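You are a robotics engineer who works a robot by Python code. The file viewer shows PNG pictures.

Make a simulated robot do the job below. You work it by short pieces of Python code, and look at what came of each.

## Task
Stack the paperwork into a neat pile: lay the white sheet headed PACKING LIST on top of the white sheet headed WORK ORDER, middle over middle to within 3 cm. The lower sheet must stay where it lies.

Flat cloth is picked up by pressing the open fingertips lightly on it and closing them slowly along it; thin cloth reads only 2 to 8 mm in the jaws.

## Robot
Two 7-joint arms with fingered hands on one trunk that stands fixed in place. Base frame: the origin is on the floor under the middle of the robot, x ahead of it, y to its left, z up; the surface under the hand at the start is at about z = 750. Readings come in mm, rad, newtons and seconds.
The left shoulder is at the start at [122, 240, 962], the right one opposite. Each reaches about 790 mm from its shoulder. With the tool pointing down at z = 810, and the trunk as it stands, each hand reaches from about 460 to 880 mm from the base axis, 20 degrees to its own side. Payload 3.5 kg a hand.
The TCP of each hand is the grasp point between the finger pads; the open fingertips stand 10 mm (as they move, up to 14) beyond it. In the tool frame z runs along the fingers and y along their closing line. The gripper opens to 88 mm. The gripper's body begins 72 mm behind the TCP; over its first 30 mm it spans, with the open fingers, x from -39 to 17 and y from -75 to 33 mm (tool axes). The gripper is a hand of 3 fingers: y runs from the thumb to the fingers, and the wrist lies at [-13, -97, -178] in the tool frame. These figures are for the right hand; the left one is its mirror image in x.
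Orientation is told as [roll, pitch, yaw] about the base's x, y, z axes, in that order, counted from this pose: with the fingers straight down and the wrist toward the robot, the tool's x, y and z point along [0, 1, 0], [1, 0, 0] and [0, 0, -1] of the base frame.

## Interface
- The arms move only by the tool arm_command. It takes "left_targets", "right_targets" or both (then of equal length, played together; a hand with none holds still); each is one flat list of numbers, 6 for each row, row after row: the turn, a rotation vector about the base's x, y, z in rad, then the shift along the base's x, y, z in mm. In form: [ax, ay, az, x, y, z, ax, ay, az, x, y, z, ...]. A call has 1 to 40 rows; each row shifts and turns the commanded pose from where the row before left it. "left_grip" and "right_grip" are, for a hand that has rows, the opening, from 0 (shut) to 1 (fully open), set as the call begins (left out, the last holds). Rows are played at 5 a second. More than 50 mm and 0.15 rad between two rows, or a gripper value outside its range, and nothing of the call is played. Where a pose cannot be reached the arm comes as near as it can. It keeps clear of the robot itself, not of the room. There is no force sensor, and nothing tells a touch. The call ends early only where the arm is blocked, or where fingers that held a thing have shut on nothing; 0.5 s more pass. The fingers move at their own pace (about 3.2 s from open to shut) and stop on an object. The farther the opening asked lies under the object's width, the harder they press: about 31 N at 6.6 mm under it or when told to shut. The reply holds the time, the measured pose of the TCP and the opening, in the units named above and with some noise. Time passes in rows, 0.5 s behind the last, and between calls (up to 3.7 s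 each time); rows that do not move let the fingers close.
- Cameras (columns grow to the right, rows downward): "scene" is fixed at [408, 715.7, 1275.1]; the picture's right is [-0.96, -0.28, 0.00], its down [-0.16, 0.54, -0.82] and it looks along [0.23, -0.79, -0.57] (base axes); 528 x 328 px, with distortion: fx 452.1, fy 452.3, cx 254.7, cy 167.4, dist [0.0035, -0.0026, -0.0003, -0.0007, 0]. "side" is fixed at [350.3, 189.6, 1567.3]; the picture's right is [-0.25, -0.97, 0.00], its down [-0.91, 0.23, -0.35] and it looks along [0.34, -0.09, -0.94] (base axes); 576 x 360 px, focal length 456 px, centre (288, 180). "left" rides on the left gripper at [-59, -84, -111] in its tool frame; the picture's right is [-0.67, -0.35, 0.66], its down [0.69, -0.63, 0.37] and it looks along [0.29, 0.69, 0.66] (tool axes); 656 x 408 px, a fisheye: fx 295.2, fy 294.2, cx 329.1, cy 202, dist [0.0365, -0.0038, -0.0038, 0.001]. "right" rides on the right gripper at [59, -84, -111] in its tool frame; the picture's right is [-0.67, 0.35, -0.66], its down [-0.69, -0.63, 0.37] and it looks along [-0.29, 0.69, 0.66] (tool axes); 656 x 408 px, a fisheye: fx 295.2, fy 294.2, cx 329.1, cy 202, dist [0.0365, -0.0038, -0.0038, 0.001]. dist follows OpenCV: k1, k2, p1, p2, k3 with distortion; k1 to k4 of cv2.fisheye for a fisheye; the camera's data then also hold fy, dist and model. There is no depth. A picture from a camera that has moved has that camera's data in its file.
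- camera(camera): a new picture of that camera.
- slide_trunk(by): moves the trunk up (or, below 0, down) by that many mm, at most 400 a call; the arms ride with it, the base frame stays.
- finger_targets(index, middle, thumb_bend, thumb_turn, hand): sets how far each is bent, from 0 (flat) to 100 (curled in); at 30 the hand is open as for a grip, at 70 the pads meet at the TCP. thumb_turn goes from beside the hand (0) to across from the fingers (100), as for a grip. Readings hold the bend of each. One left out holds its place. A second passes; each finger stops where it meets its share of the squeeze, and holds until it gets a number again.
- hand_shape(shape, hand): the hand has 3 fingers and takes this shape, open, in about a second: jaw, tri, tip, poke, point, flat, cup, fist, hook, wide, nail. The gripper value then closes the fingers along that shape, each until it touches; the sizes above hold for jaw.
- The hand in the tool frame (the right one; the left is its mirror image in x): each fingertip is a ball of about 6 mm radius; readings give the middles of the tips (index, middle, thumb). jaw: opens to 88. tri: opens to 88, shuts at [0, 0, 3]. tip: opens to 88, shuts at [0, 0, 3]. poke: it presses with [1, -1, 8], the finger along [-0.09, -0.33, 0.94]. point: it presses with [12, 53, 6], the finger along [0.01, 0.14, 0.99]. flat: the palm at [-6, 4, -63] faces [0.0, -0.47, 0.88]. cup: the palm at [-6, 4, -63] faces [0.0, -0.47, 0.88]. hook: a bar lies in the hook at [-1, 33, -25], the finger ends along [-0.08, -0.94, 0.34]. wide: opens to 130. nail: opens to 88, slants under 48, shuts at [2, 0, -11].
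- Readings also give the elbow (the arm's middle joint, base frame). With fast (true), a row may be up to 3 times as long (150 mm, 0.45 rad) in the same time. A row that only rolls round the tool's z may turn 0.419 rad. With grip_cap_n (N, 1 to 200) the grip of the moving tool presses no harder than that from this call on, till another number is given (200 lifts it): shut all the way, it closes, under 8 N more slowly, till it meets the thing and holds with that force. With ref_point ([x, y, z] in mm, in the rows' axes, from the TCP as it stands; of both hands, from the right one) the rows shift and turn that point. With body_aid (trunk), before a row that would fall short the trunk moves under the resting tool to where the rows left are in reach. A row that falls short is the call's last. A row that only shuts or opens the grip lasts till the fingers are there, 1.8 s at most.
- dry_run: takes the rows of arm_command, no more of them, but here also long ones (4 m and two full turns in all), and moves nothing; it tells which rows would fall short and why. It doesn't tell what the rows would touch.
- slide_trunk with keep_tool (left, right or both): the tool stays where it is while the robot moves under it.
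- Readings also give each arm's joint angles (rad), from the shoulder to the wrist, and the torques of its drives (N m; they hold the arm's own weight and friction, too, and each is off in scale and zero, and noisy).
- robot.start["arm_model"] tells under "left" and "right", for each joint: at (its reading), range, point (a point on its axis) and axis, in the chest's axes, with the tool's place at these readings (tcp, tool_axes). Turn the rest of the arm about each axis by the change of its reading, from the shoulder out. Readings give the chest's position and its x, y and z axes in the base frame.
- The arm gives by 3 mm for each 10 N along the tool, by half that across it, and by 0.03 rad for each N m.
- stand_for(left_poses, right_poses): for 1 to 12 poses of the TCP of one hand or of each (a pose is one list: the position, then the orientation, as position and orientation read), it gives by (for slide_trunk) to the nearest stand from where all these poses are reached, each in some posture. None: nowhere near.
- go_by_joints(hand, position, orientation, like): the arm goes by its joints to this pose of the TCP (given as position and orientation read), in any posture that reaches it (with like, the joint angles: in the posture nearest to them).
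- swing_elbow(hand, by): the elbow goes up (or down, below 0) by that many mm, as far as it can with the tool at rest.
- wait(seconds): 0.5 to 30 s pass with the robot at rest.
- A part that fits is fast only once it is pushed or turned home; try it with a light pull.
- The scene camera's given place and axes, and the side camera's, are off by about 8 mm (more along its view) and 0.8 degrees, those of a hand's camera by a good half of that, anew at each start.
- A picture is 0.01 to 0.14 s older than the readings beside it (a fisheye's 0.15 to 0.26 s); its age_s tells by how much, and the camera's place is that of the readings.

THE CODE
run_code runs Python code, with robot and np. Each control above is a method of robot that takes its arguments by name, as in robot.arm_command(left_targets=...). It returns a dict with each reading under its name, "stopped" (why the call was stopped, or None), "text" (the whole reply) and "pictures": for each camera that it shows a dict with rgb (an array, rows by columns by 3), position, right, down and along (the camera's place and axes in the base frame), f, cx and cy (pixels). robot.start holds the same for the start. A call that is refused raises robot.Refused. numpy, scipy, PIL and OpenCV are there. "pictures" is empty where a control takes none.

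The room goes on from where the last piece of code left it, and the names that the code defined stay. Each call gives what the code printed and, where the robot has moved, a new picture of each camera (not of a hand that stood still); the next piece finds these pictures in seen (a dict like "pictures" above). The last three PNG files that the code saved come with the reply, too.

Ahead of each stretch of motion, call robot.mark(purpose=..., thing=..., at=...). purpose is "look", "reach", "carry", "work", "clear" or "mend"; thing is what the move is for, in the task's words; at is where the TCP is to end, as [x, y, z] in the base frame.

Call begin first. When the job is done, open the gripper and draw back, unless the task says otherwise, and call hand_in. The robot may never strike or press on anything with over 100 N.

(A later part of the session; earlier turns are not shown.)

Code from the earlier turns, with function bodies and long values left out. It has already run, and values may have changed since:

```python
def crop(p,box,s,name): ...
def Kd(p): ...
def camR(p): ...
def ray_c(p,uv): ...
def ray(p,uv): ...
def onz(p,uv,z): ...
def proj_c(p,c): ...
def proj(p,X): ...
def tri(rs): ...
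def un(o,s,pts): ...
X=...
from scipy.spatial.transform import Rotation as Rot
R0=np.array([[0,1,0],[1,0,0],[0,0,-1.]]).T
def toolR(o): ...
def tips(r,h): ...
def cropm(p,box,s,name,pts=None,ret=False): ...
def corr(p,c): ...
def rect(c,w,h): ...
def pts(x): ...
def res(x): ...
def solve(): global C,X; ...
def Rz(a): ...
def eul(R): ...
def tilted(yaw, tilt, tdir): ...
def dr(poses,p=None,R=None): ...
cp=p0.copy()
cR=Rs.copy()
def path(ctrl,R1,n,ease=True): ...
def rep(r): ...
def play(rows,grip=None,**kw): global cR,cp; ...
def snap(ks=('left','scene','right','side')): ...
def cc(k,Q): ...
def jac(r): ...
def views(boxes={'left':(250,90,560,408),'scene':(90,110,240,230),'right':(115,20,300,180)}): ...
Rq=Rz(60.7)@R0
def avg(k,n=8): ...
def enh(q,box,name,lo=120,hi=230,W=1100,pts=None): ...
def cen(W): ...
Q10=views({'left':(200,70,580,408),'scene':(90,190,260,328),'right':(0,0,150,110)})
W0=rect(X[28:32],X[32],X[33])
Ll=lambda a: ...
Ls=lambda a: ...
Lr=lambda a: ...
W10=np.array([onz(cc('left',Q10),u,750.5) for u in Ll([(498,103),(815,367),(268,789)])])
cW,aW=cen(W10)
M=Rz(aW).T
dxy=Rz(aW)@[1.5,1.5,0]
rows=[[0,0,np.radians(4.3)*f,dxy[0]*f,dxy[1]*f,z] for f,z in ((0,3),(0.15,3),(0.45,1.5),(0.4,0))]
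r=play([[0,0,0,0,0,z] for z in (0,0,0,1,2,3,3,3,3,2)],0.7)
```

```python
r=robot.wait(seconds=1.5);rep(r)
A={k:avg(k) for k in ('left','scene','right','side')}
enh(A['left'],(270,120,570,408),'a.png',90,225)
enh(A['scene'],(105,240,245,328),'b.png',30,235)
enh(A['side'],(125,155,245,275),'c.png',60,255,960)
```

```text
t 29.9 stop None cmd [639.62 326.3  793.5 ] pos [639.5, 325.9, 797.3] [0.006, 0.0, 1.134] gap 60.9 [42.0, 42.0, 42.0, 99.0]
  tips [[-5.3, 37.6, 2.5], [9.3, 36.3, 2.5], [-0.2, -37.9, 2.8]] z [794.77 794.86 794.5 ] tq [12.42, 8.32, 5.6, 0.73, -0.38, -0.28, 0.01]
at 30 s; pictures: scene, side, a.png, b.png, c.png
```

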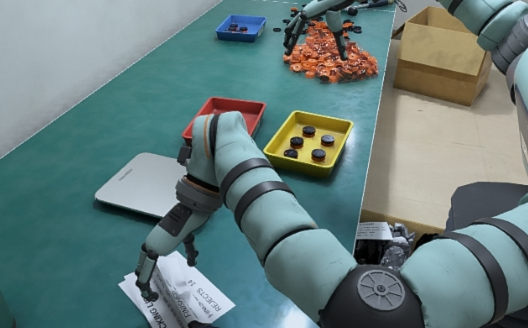

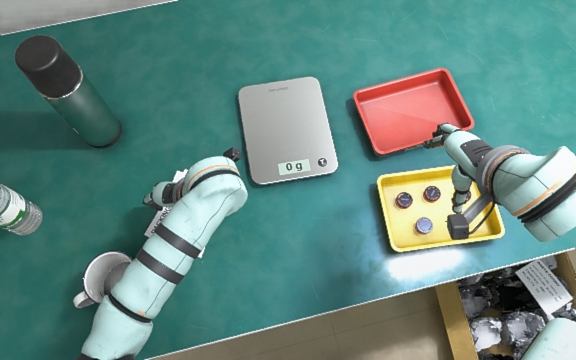

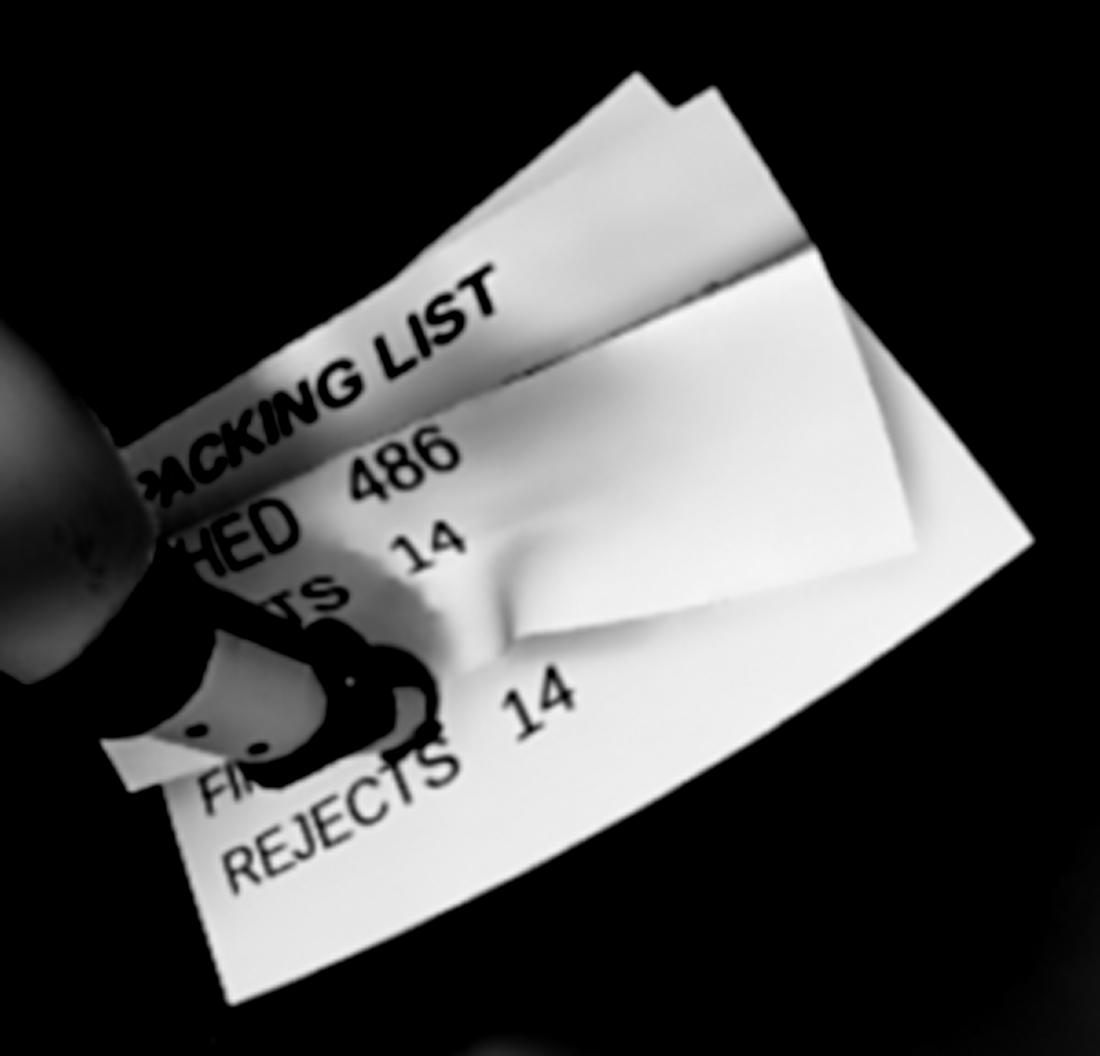

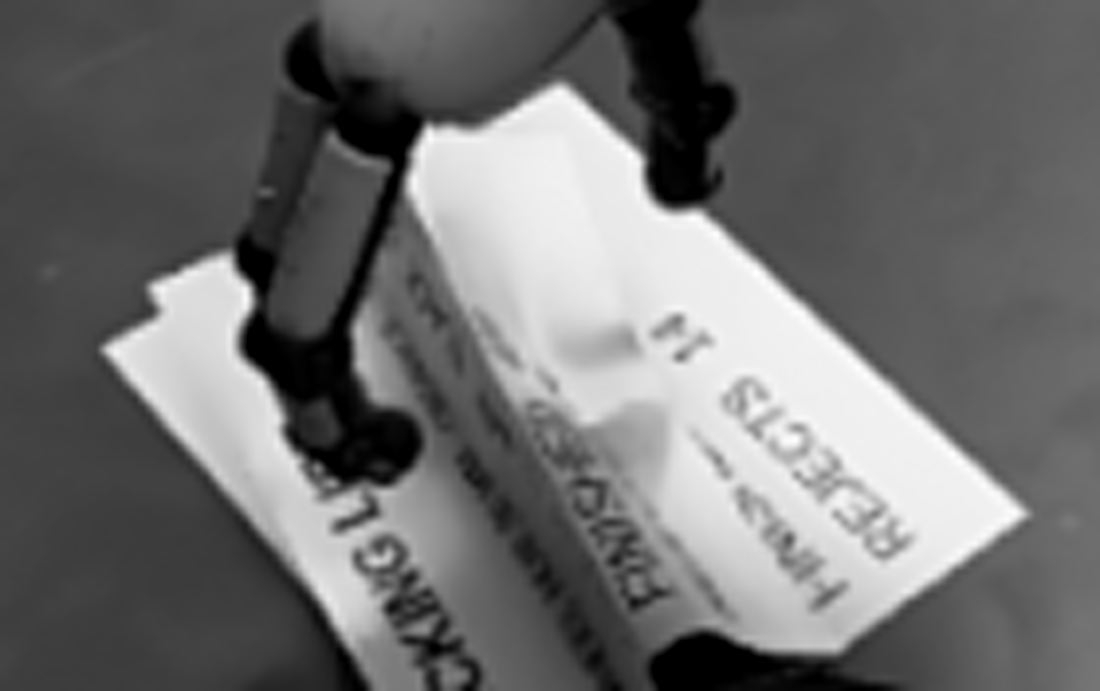

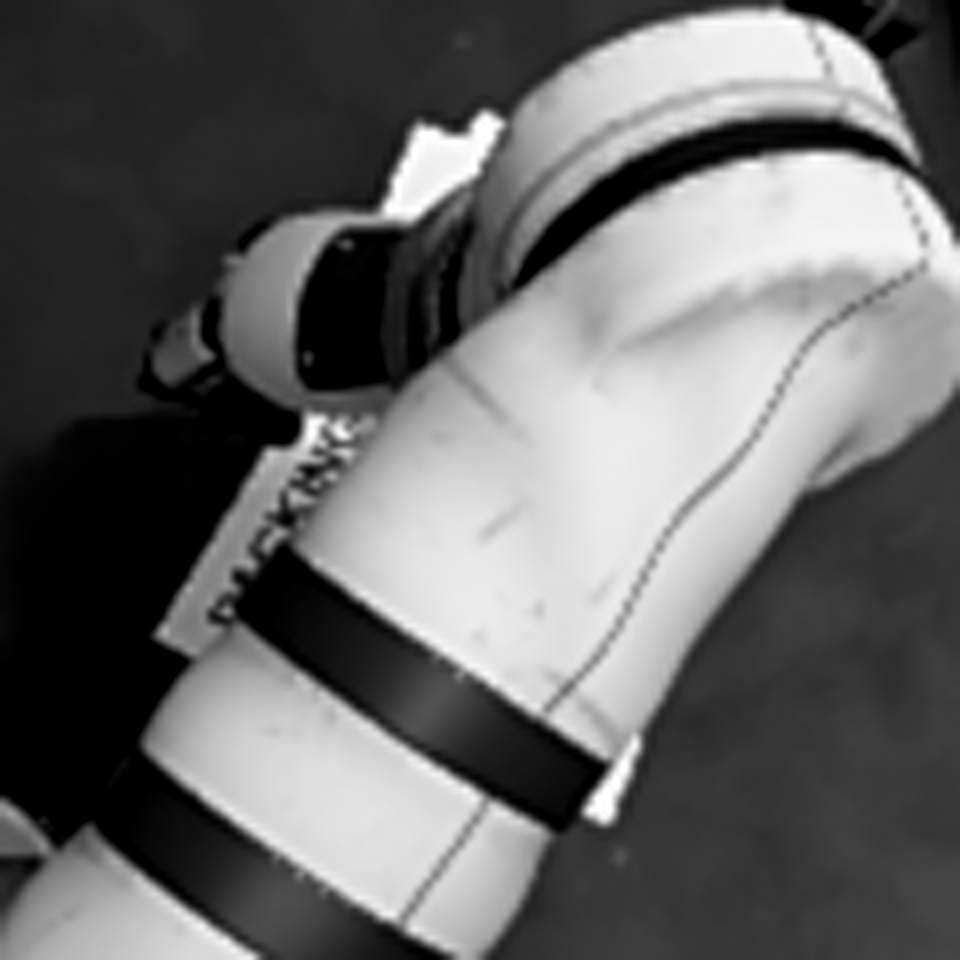

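```python
El=lambda a:un((270,120),1100/300,a);Es=lambda a:un((105,240),1100/140,a);Ed=lambda a:un((125,155),8,a)
AC={k:cc(k,A) for k in A}
W11=np.array([onz(AC['left'],u,750.5) for u in El([(638,70),(1036,541),(229,1006)])]);print(W11,cen(W11))
Ws=np.array([onz(AC['scene'],u,750.5) for u in Es([(99,349),(562,80),(1031,514)])]);print(Ws,cen(Ws))
cW,aW=cen(Ws);M=Rz(aW).T
for n,a,b,c,d in (('TR',(715,86),(146,288),(708,161),(490,110)),('BR',(918,549),(562,130),(640,373),None),('kink',(512,637),(640,360),(432,300),None),('ridgeR',(817,245),None,(700,212),None),('D',(285,515),(540,412),(360,165),None)):
    rs=[ray(AC[k],L([u])[0]) for k,L,u in (('left',El,a),('scene',Es,b),('right',Lr,c),('side',Ed,d)) if u]
    Xc,e=tri(rs);print(n,Xc,M@(Xc-cW),np.array(e))
for z in (751,756,761):
    print(z,'TL',M@(onz(AC['side'],Ed([(152,636)])[0],z)-cW),'BL',M@(onz(AC['left'],El([(128,794)])[0],z)-cW))
# ridge line from two planes
def plane(p,uvs):
    o,d1=ray(p,uvs[0]);_,d2=ray(p,uvs[1]);n=np.cross(d1,d2);return o,n/np.linalg.norm(n)
o,n=plane(AC['scene'],Es([(408,185),(625,640)]))
RL=[]
for u in El([(817,245),(650,320),(510,383),(350,445),(180,530)]):
    a,d=ray(AC['left'],u);q=a+d*((o-a)@n)/(d@n);RL.append(q);print('ridge',q,M@(q-cW))
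```

```text
[[730.9 330.4 750.5]
 [677.  239.4 750.5]
 [549.3 315.  750.5]] (array([640.1, 322.7, 750.5]), np.float64(-30.622790917653013))
[[730.4 328.6 750.5]
 [676.9 237.2 750.5]
 [548.5 312.8 750.5]] (array([639.5, 320.7, 750.5]), np.float64(-30.4818759215962))
TR [729.6 312.2 751.6] [82.  38.4  1.1] [1.3 0.9 0.4 1.9]
BR [669.4 253.  752.7] [ 60.1 -43.2   2.2] [0.9 0.6 0.9]
kink [632.9 302.2 753.7] [  3.7 -19.2   3.2] [1.  3.  3.1]
ridgeR [699.8 278.1 771.9] [73.6 -6.1 21.4] [0.3 0.3]
D [632.4 336.6 775. ] [-14.1  10.1  24.5] [1.2 0.6 1.3]
751 TL [-62.9  64.4   0.5] BL [-83.1  -4.3   0.5]
756 TL [-63.7  62.5   5.5] BL [-78.6  -6.5   5.5]
761 TL [-64.4  60.5  10.5] BL [-74.   -8.8  10.5]
ridge [697.8 276.4 776.8] [72.7 -8.6 26.3]
ridge [680.9 293.7 778.2] [49.4 -2.2 27.7]
ridge [665.9 308.9 779. ] [28.8  3.3 28.5]
ridge [648.  327.5 781.3] [ 3.9 10.2 30.8]
ridge [622.1 352.9 779. ] [-31.3  18.9  28.5]
at 30 s; pictures: none, as the robot has not moved
```

```python
cW=np.array([639.8,321.7,750.5]);aW=-30.5
def Wf(x,y,h): return cW+Rz(aW)@[x,y,h]
off=np.array([1.2,0.5,-2.4])  # commanded minus measured
Rq=Rz(aW+90)@R0
robot.mark(purpose='mend',thing='white sheet headed PACKING LIST',at=[float(v) for v in Wf(-45,-21,22).round()])
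a=path([Wf(-45,12,48)+off,Wf(-45,13,22)+off,Wf(-45,3,22)+off],Rq,8)
b=np.array([np.r_[0,0,0,Rz(aW)@[0,-s,0]] for s in (4,5,5,5,3,2)])
rows=np.vstack([a,b])
d=robot.dry_run(left_targets=[float(v) for v in rows.ravel()])['text'];print(d)
if 'every row' in d:
    r=play(rows)
    A={k:avg(k) for k in ('left','scene','right','side')}
    enh(A['left'],(270,70,570,408),'a.png',90,225)
    enh(A['scene'],(105,240,245,328),'b.png',30,235)
    enh(A['right'],(0,0,150,110),'c.png',90,235,900)
```

```text
every row is in reach
left fingertips at the last pose, as now bent (base frame): [[614.0, 356.0, 769.0], [601.0, 363.0, 769.0], [571.0, 294.0, 770.0]]
t 33.1 stop None cmd [591.57 326.95 770.1 ] pos [590.5, 327.5, 772.4] [0.001, -0.003, 1.041] gap 60.9 [42.0, 42.0, 42.0, 99.0]
  tips [[-5.3, 37.6, 2.5], [9.3, 36.3, 2.5], [-0.1, -37.4, 1.7]] z [770.01 770.02 770.59] tq [11.06, 8.47, 5.59, 0.33, -0.3, -0.36, 0.0]
at 33 s; pictures: scene, left, side, a.png, b.png, c.png
```

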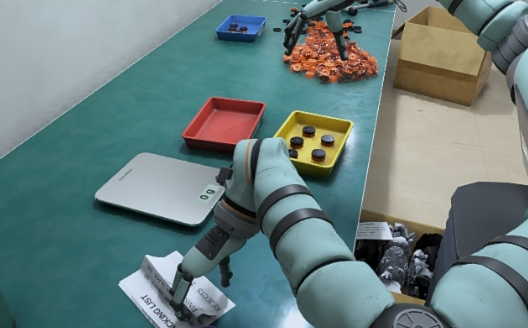

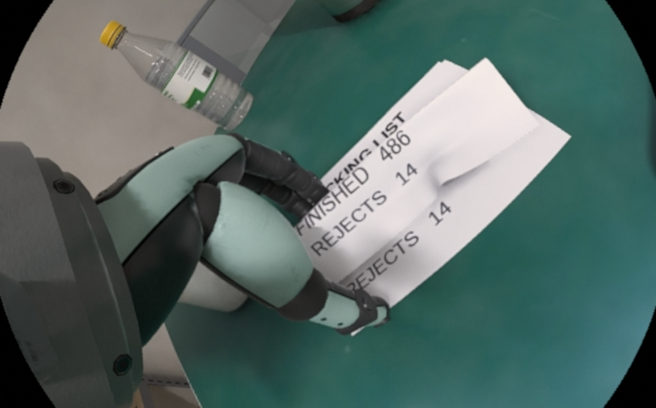

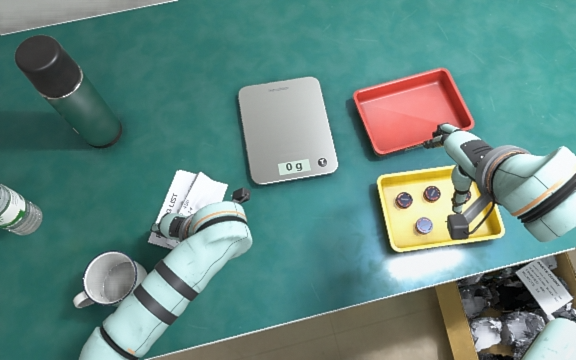

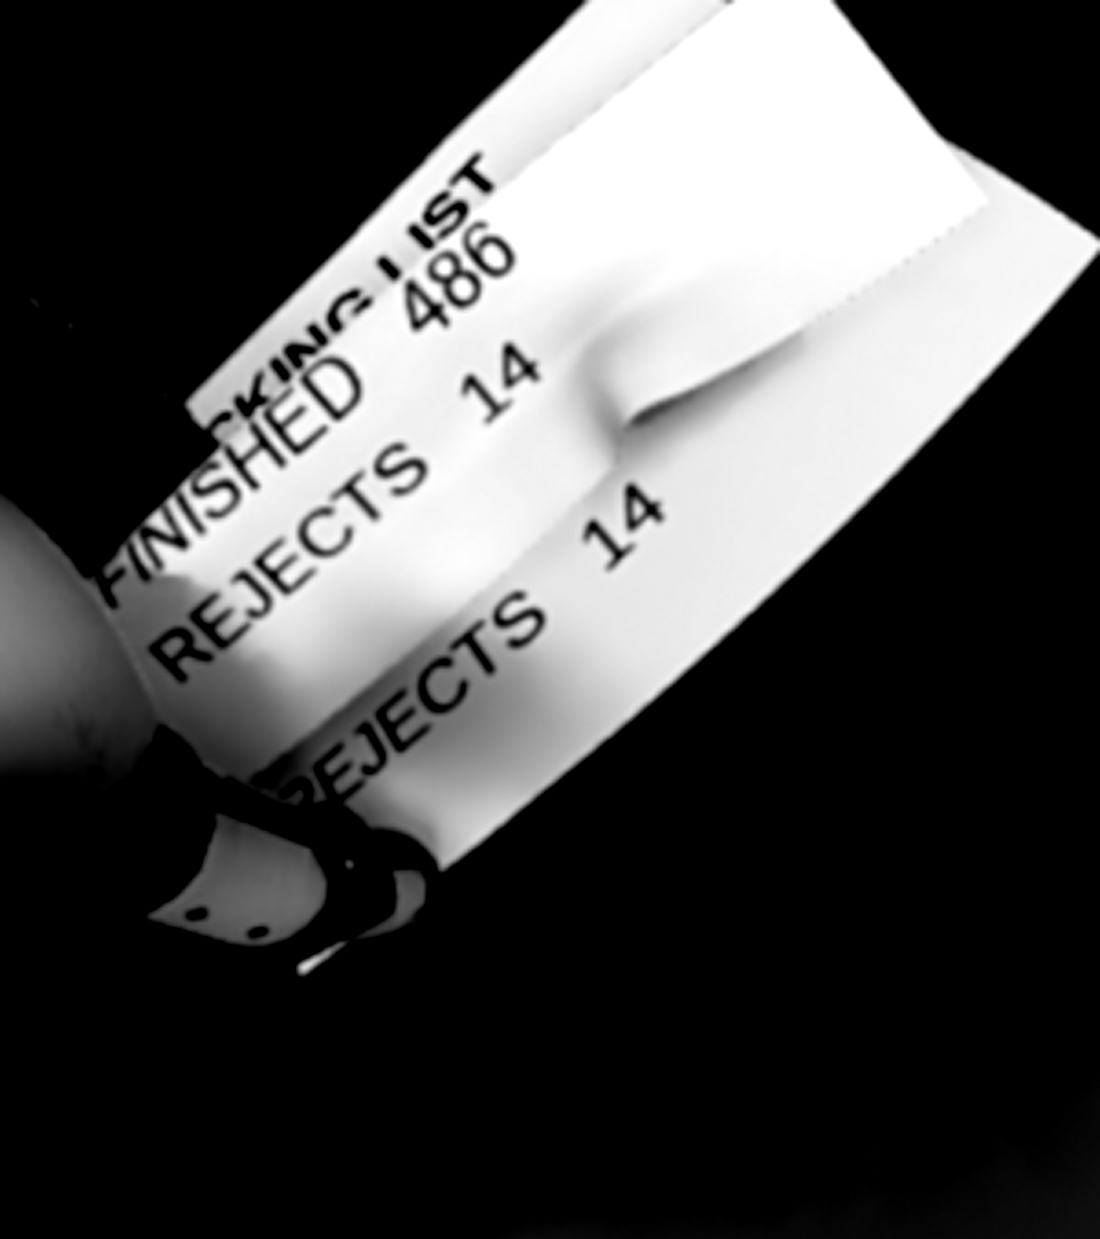

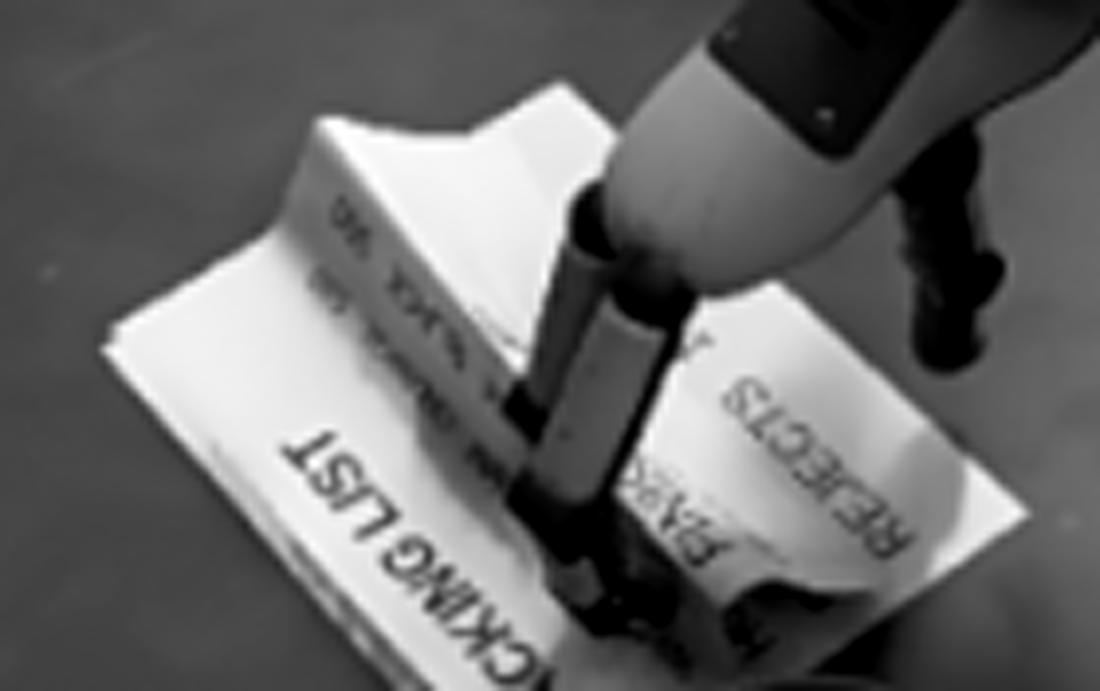

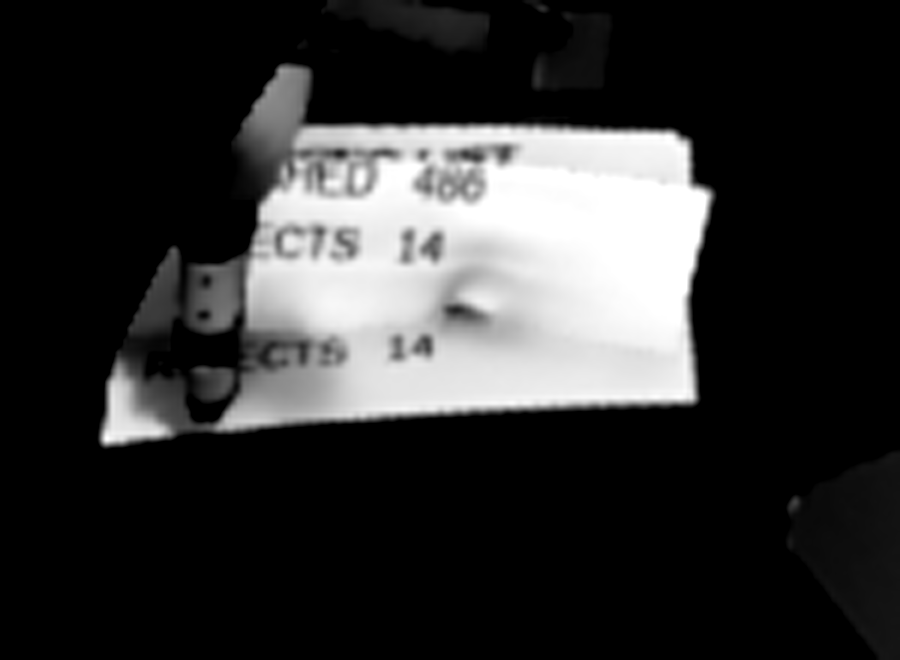

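```python
AC={k:cc(k,A) for k in A};M=Rz(aW).T
El=lambda a:un((270,70),1100/300,a)
def w(q): return M@(q-cW)
Xc,e=tri([ray(AC['left'],(486,57)),ray(AC['scene'],Es([(320,115)])[0]),ray(AC['right'],Lr([(714,190)])[0])]);print('ridgeR',w(Xc),e)
print('TR',w(onz(AC['scene'],Es([(109,327)])[0],751.5)),'BR',w(onz(AC['left'],El([(990,201)])[0],751.5)),'kink',w(onz(AC['left'],El([(615,463)])[0],751.5)))
o,n=plane(AC['scene'],Es([(320,117),(520,372)]))
for u in El([(730,0),(500,185),(350,335),(200,440),(115,540)]):
    a,d=ray(AC['left'],u);q=a+d*((o-a)@n)/(d@n);print('ridge',w(q))
ex=Rz(aW)@[1,0,0]
for u in Es([(880,592),(820,592),(770,578),(725,605),(730,640)]):
    a,d=ray(AC['scene'],u);print('left end',w(a+d*((Wf(-70,0,0)-a)@ex)/(d@ex)))
for u in Es([(109,327),(200,272),(272,228),(295,170),(320,115),(400,128),(470,135)]):
    a,d=ray(AC['scene'],u);print('right end',w(a+d*((Wf(76,0,0)-a)@ex)/(d@ex)))
print([w(t) for t in tips(r,'left')])
cropm(AC['side'],(125,155,245,275),8,'a.png');cropm(AC['left'],(280,40,590,350),3,'b.png')
```

```text
ridgeR [77.  -1.6 23.4] [np.float64(1.1756052872002518), np.float64(0.47962556247658733), np.float64(0.7297546390878024)]
TR [77.3 48.2  1. ] BR [ 68.4 -38.5   1. ] kink [  6.2 -25.1   1. ]
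ridge [64.3 -0.2 23.5]
ridge [22.1  4.3 25.8]
ridge [-8.   6.4 24.2]
ridge [-34.9  10.   27.8]
ridge [-56.9  11.1  25.3]
left end [-70.  -22.3   1.7]
left end [-70.   -9.6  12.9]
left end [-70.    0.3  25.3]
left end [-70.    9.7  26.4]
left end [-70.    9.4  16.9]
right end [76.  48.6  2.4]
right end [76.  29.   3.1]
right end [76.  13.1  3.7]
right end [76.   6.2 15. ]
right end [76.  -0.9 25.1]
right end [ 76.  -17.1  10.5]
right end [ 76.  -32.   -1.7]
[array([-40.2,  17.6,  19.5]), array([-54.8,  16.3,  19.5]), array([-45.2, -57.4,  20.1])]
at 33 s; pictures: a.png, b.png
```

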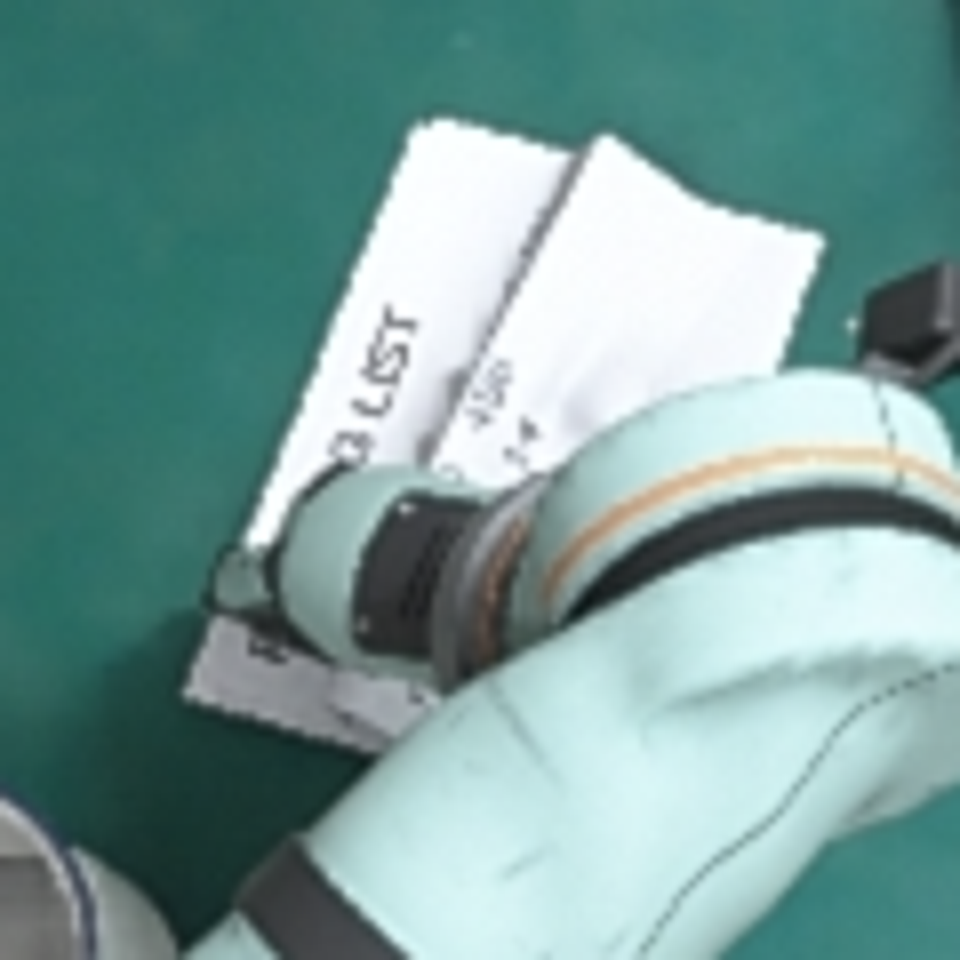

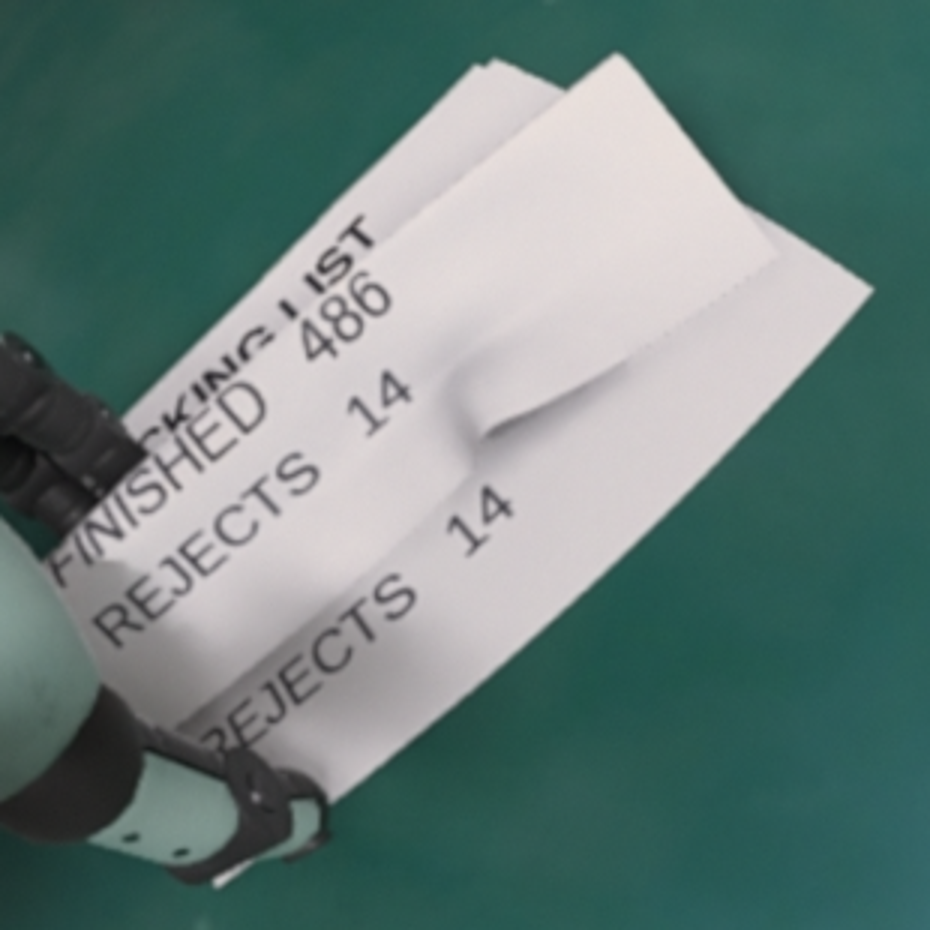

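```python
def Rt(t,yaw=None):
    yaw=aW+90 if yaw is None else yaw
    return Rz(yaw)@Rot.from_euler('y',t,degrees=True).as_matrix()@R0
def seg(ctrl,R1,n,start,ease=True):
    global cp,cR
    sp,sR=cp,cR;cp,cR=start;rows=path(ctrl,R1,n,ease);cp,cR=sp,sR;return rows
robot.mark(purpose='mend',thing='white sheet headed PACKING LIST',at=[float(v) for v in Wf(0,32,11).round()])
m=Wf(0,32,42)+off
a=path([Wf(-43,-4,62)+off,Wf(-3,31,60)+off,m],Rt(6),10,False)
b=np.array([[0,0,0,0,0,-z] for z in (7,7,6,5,3.5,2,1.5)])
rows=np.vstack([a,b])
d=robot.dry_run(left_targets=[float(v) for v in rows.ravel()])['text'];print(d)
def look():
    global A,AC
    A={k:avg(k,4) for k in ('left','scene','right','side')};AC={k:cc(k,A) for k in A}
    enh(A['left'],(230,50,590,408),'a.png',40,245,1080)
    enh(A['scene'],(105,240,245,328),'b.png',30,235)
    enh(A['right'],(0,0,150,110),'c.png',60,250,900)
if 'every row' in d:
    r=play(rows,0.0);print([w(t) for t in tips(r,'left')]);look()
```

```text
every row is in reach
left fingertips at the last pose, as now bent (base frame): [[679.0, 379.0, 754.0], [667.0, 385.0, 754.0], [638.0, 318.0, 762.0]]
t 37.0 stop None cmd [657.24 349.77 758.1 ] pos [656.5, 349.4, 761.7] [0.002, 0.101, 1.04] gap 0.3 [71.0, 72.0, 70.0, 100.0]
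  tips [[-3.0, -0.7, 1.3], [10.2, -0.1, 2.0], [2.2, -5.6, 2.0]] z [760.47 759.74 760.28] tq [12.45, 10.67, 5.76, 1.0, -0.32, -0.21, 0.0]
[array([ 3.3, 31.5, 10. ]), array([-9.9, 32. ,  9.2]), array([-1.9, 26.6,  9.8])]
at 41 s; pictures: scene, left, side, a.png, b.png, c.png
```

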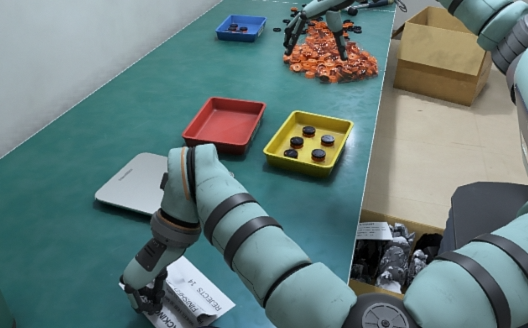

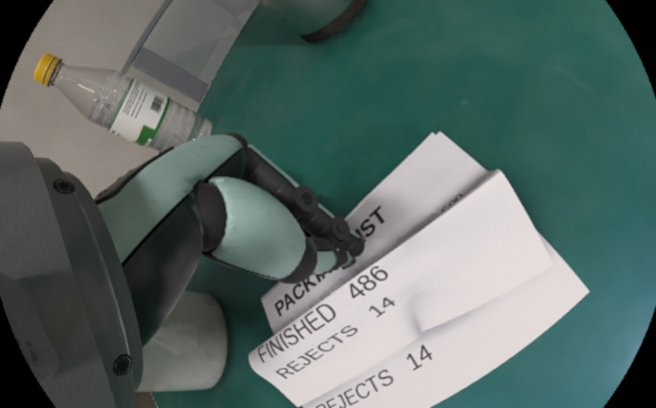

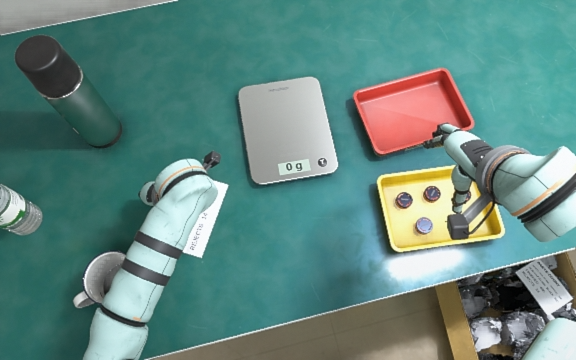

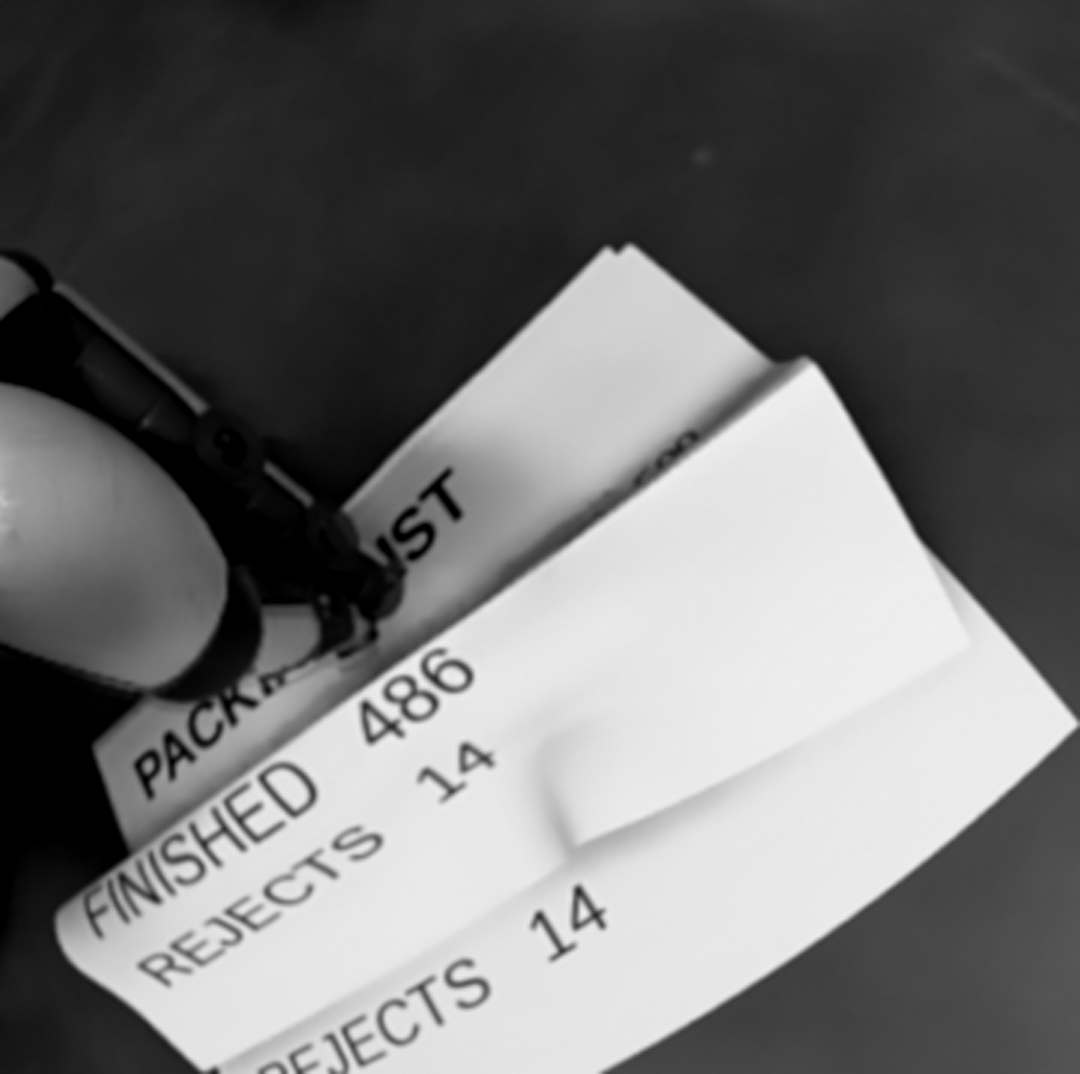

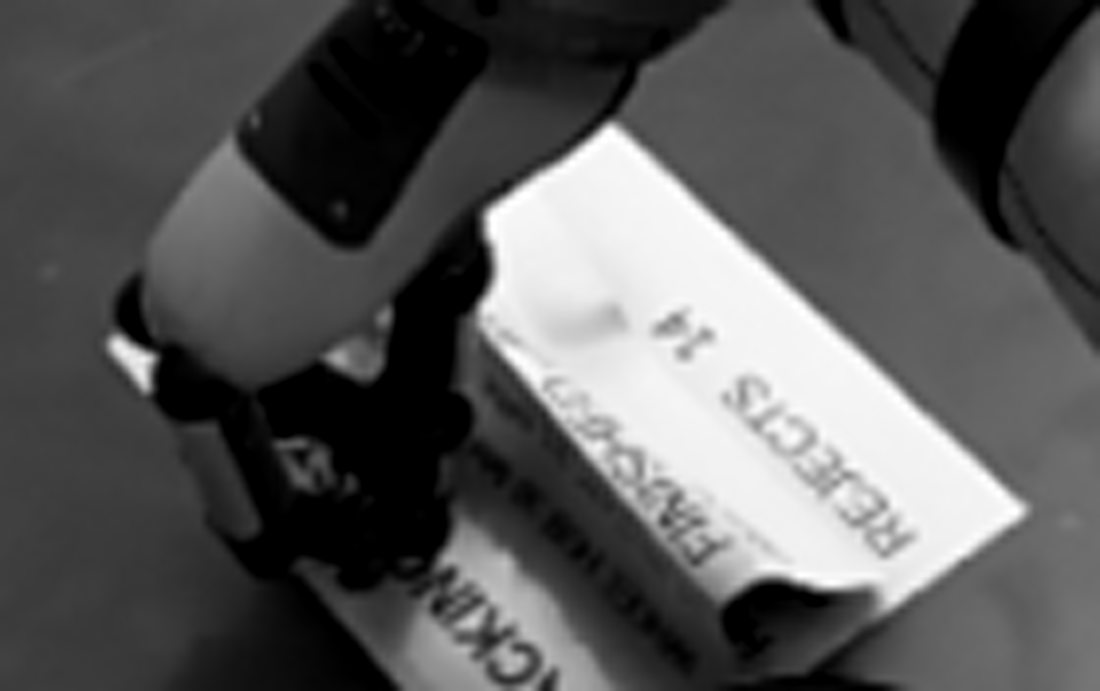

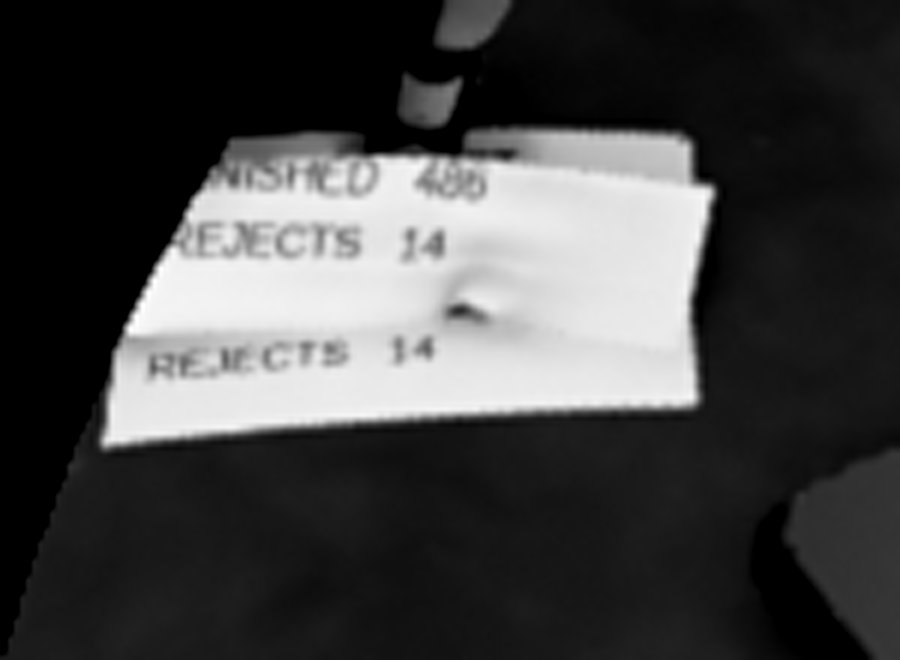

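```python
robot.mark(purpose='mend',thing='white sheet headed PACKING LIST',at=[float(v) for v in Wf(-2,-5,11).round()])
ey=Rz(aW)@[0,1,0];ax=Rz(aW+90)@[0,1,0]
rows=[np.r_[ax*np.radians(-2.5/7),-ey*s-ex*0.2+[0,0,z]] for s,z in zip((1.5,3,3,3,3,3,3),(-1.5,-0.5,0,0.1,0.2,0.2,0.2))]
r=play(rows,0.4);print([w(t) for t in tips(r,'left')]);look()
```

```text
t 43.2 stop None cmd [646.14 333.68 756.8 ] pos [645.7, 334.0, 761.5] [-0.002, 0.058, 1.04] gap 26.9 [61.0, 56.0, 64.0, 100.0]
  tips [[-4.0, 17.1, 2.1], [9.4, 21.8, 2.1], [-0.7, -7.5, -0.2]] z [758.42 758.12 762.14] tq [10.52, 7.42, 4.8, 0.68, 0.26, 0.23, -0.05]
[array([ 2.8, 30.5,  7.9]), array([-10.6,  35.2,   7.6]), array([-0.4,  6.1, 11.6])]
at 44 s; pictures: scene, left, side, a.png, b.png, c.png
```

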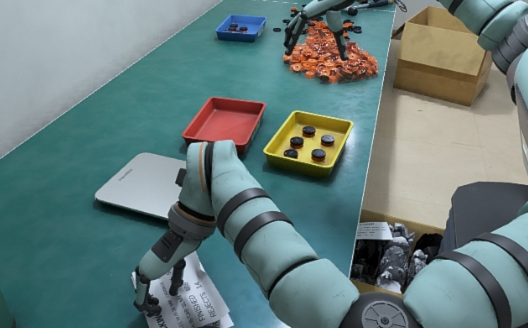

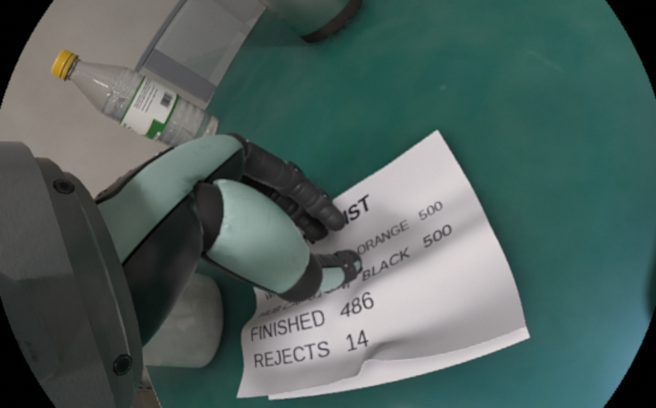

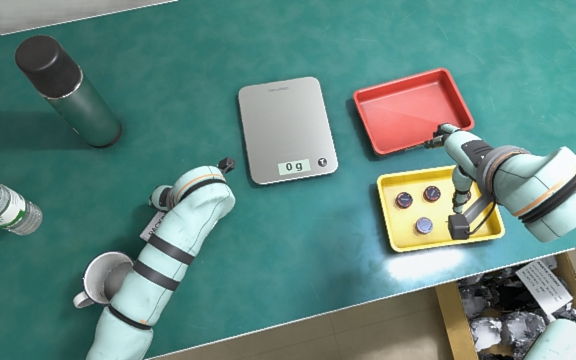

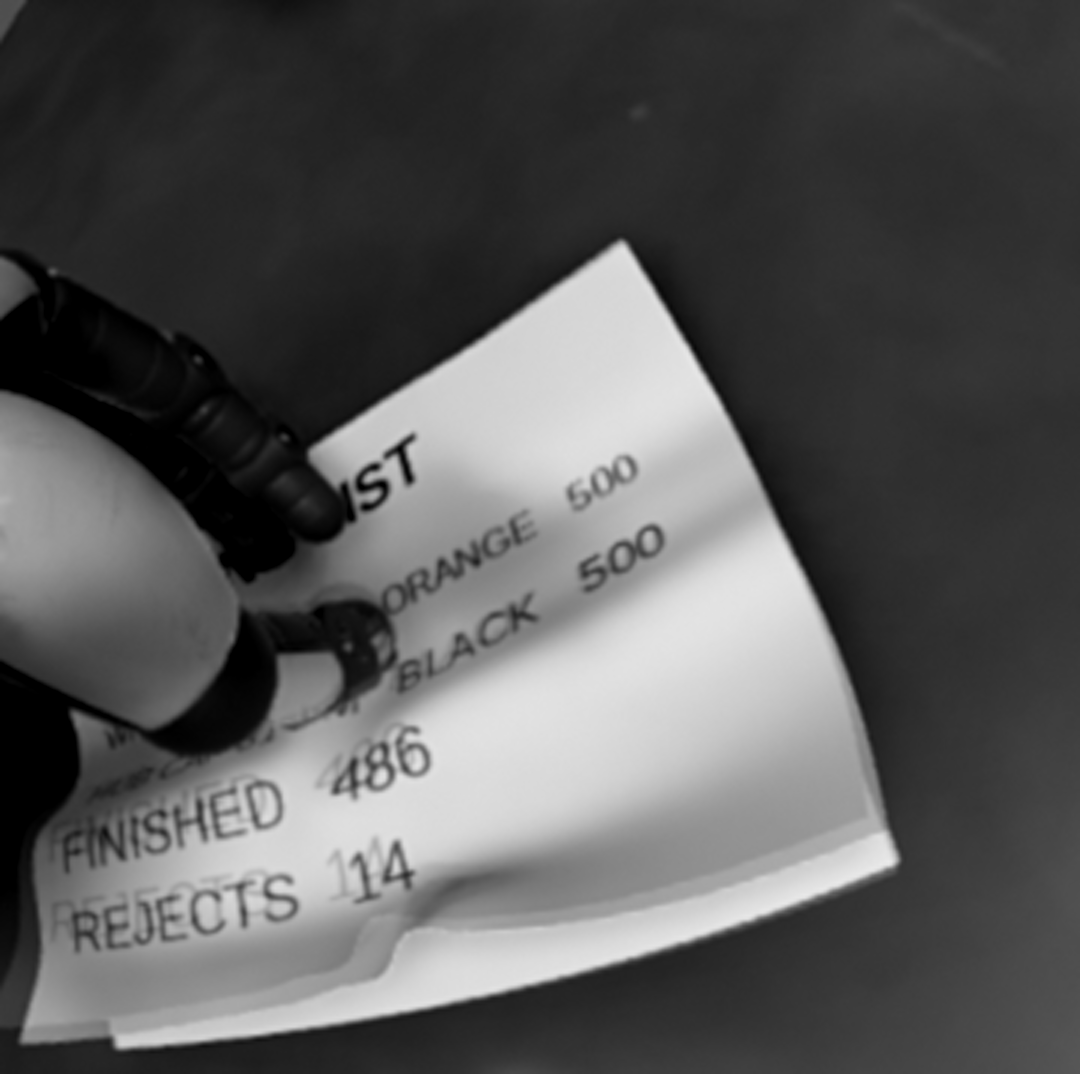

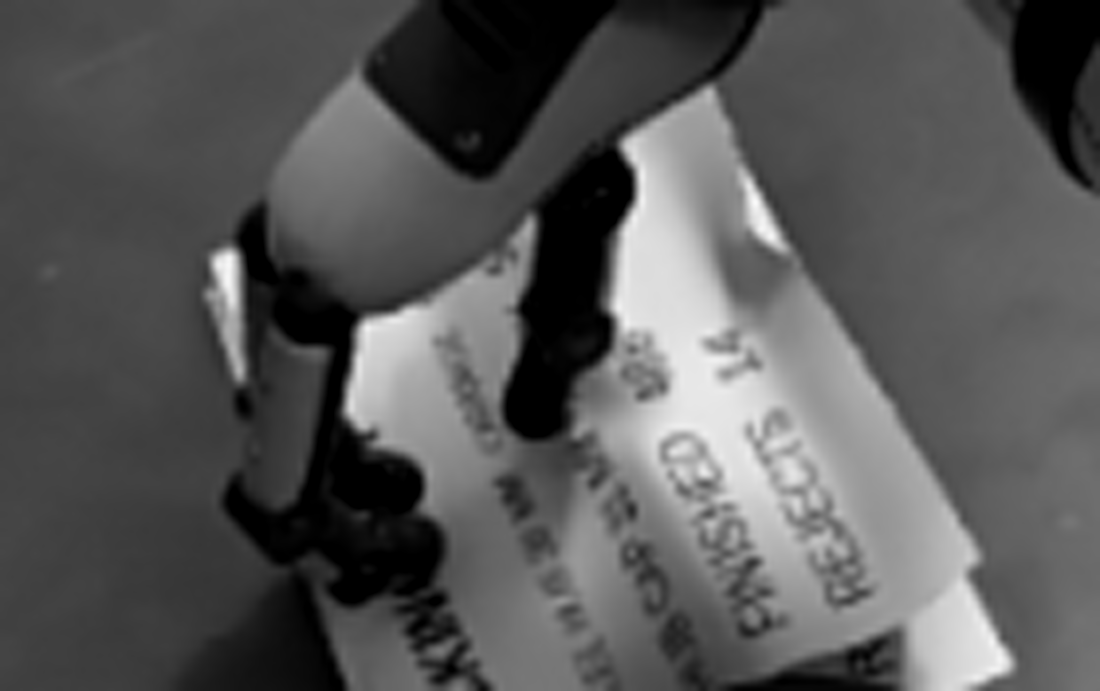

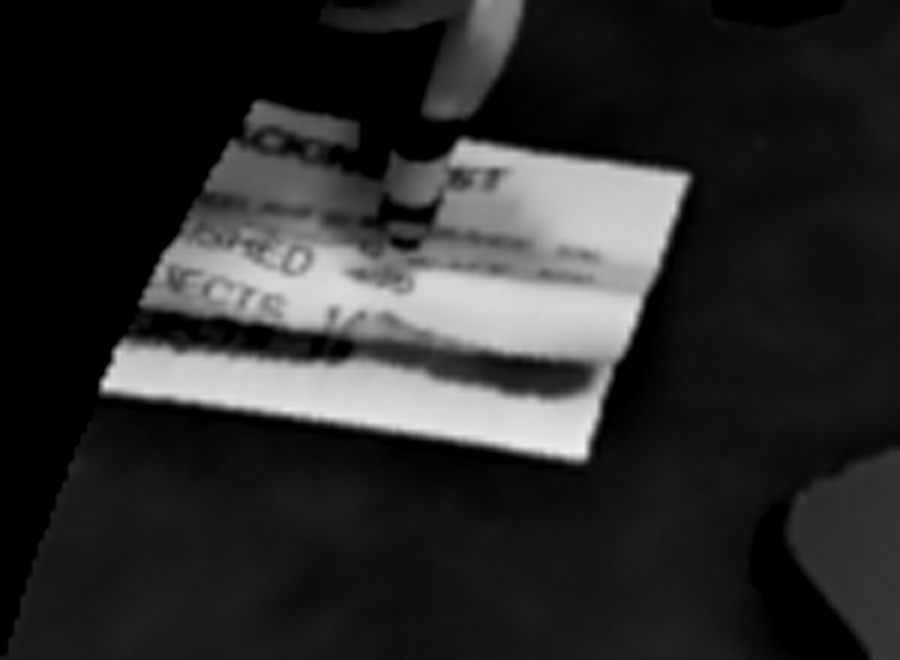

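```python
look()
```

```text
at 44 s; pictures: a.png, b.png, c.png
```

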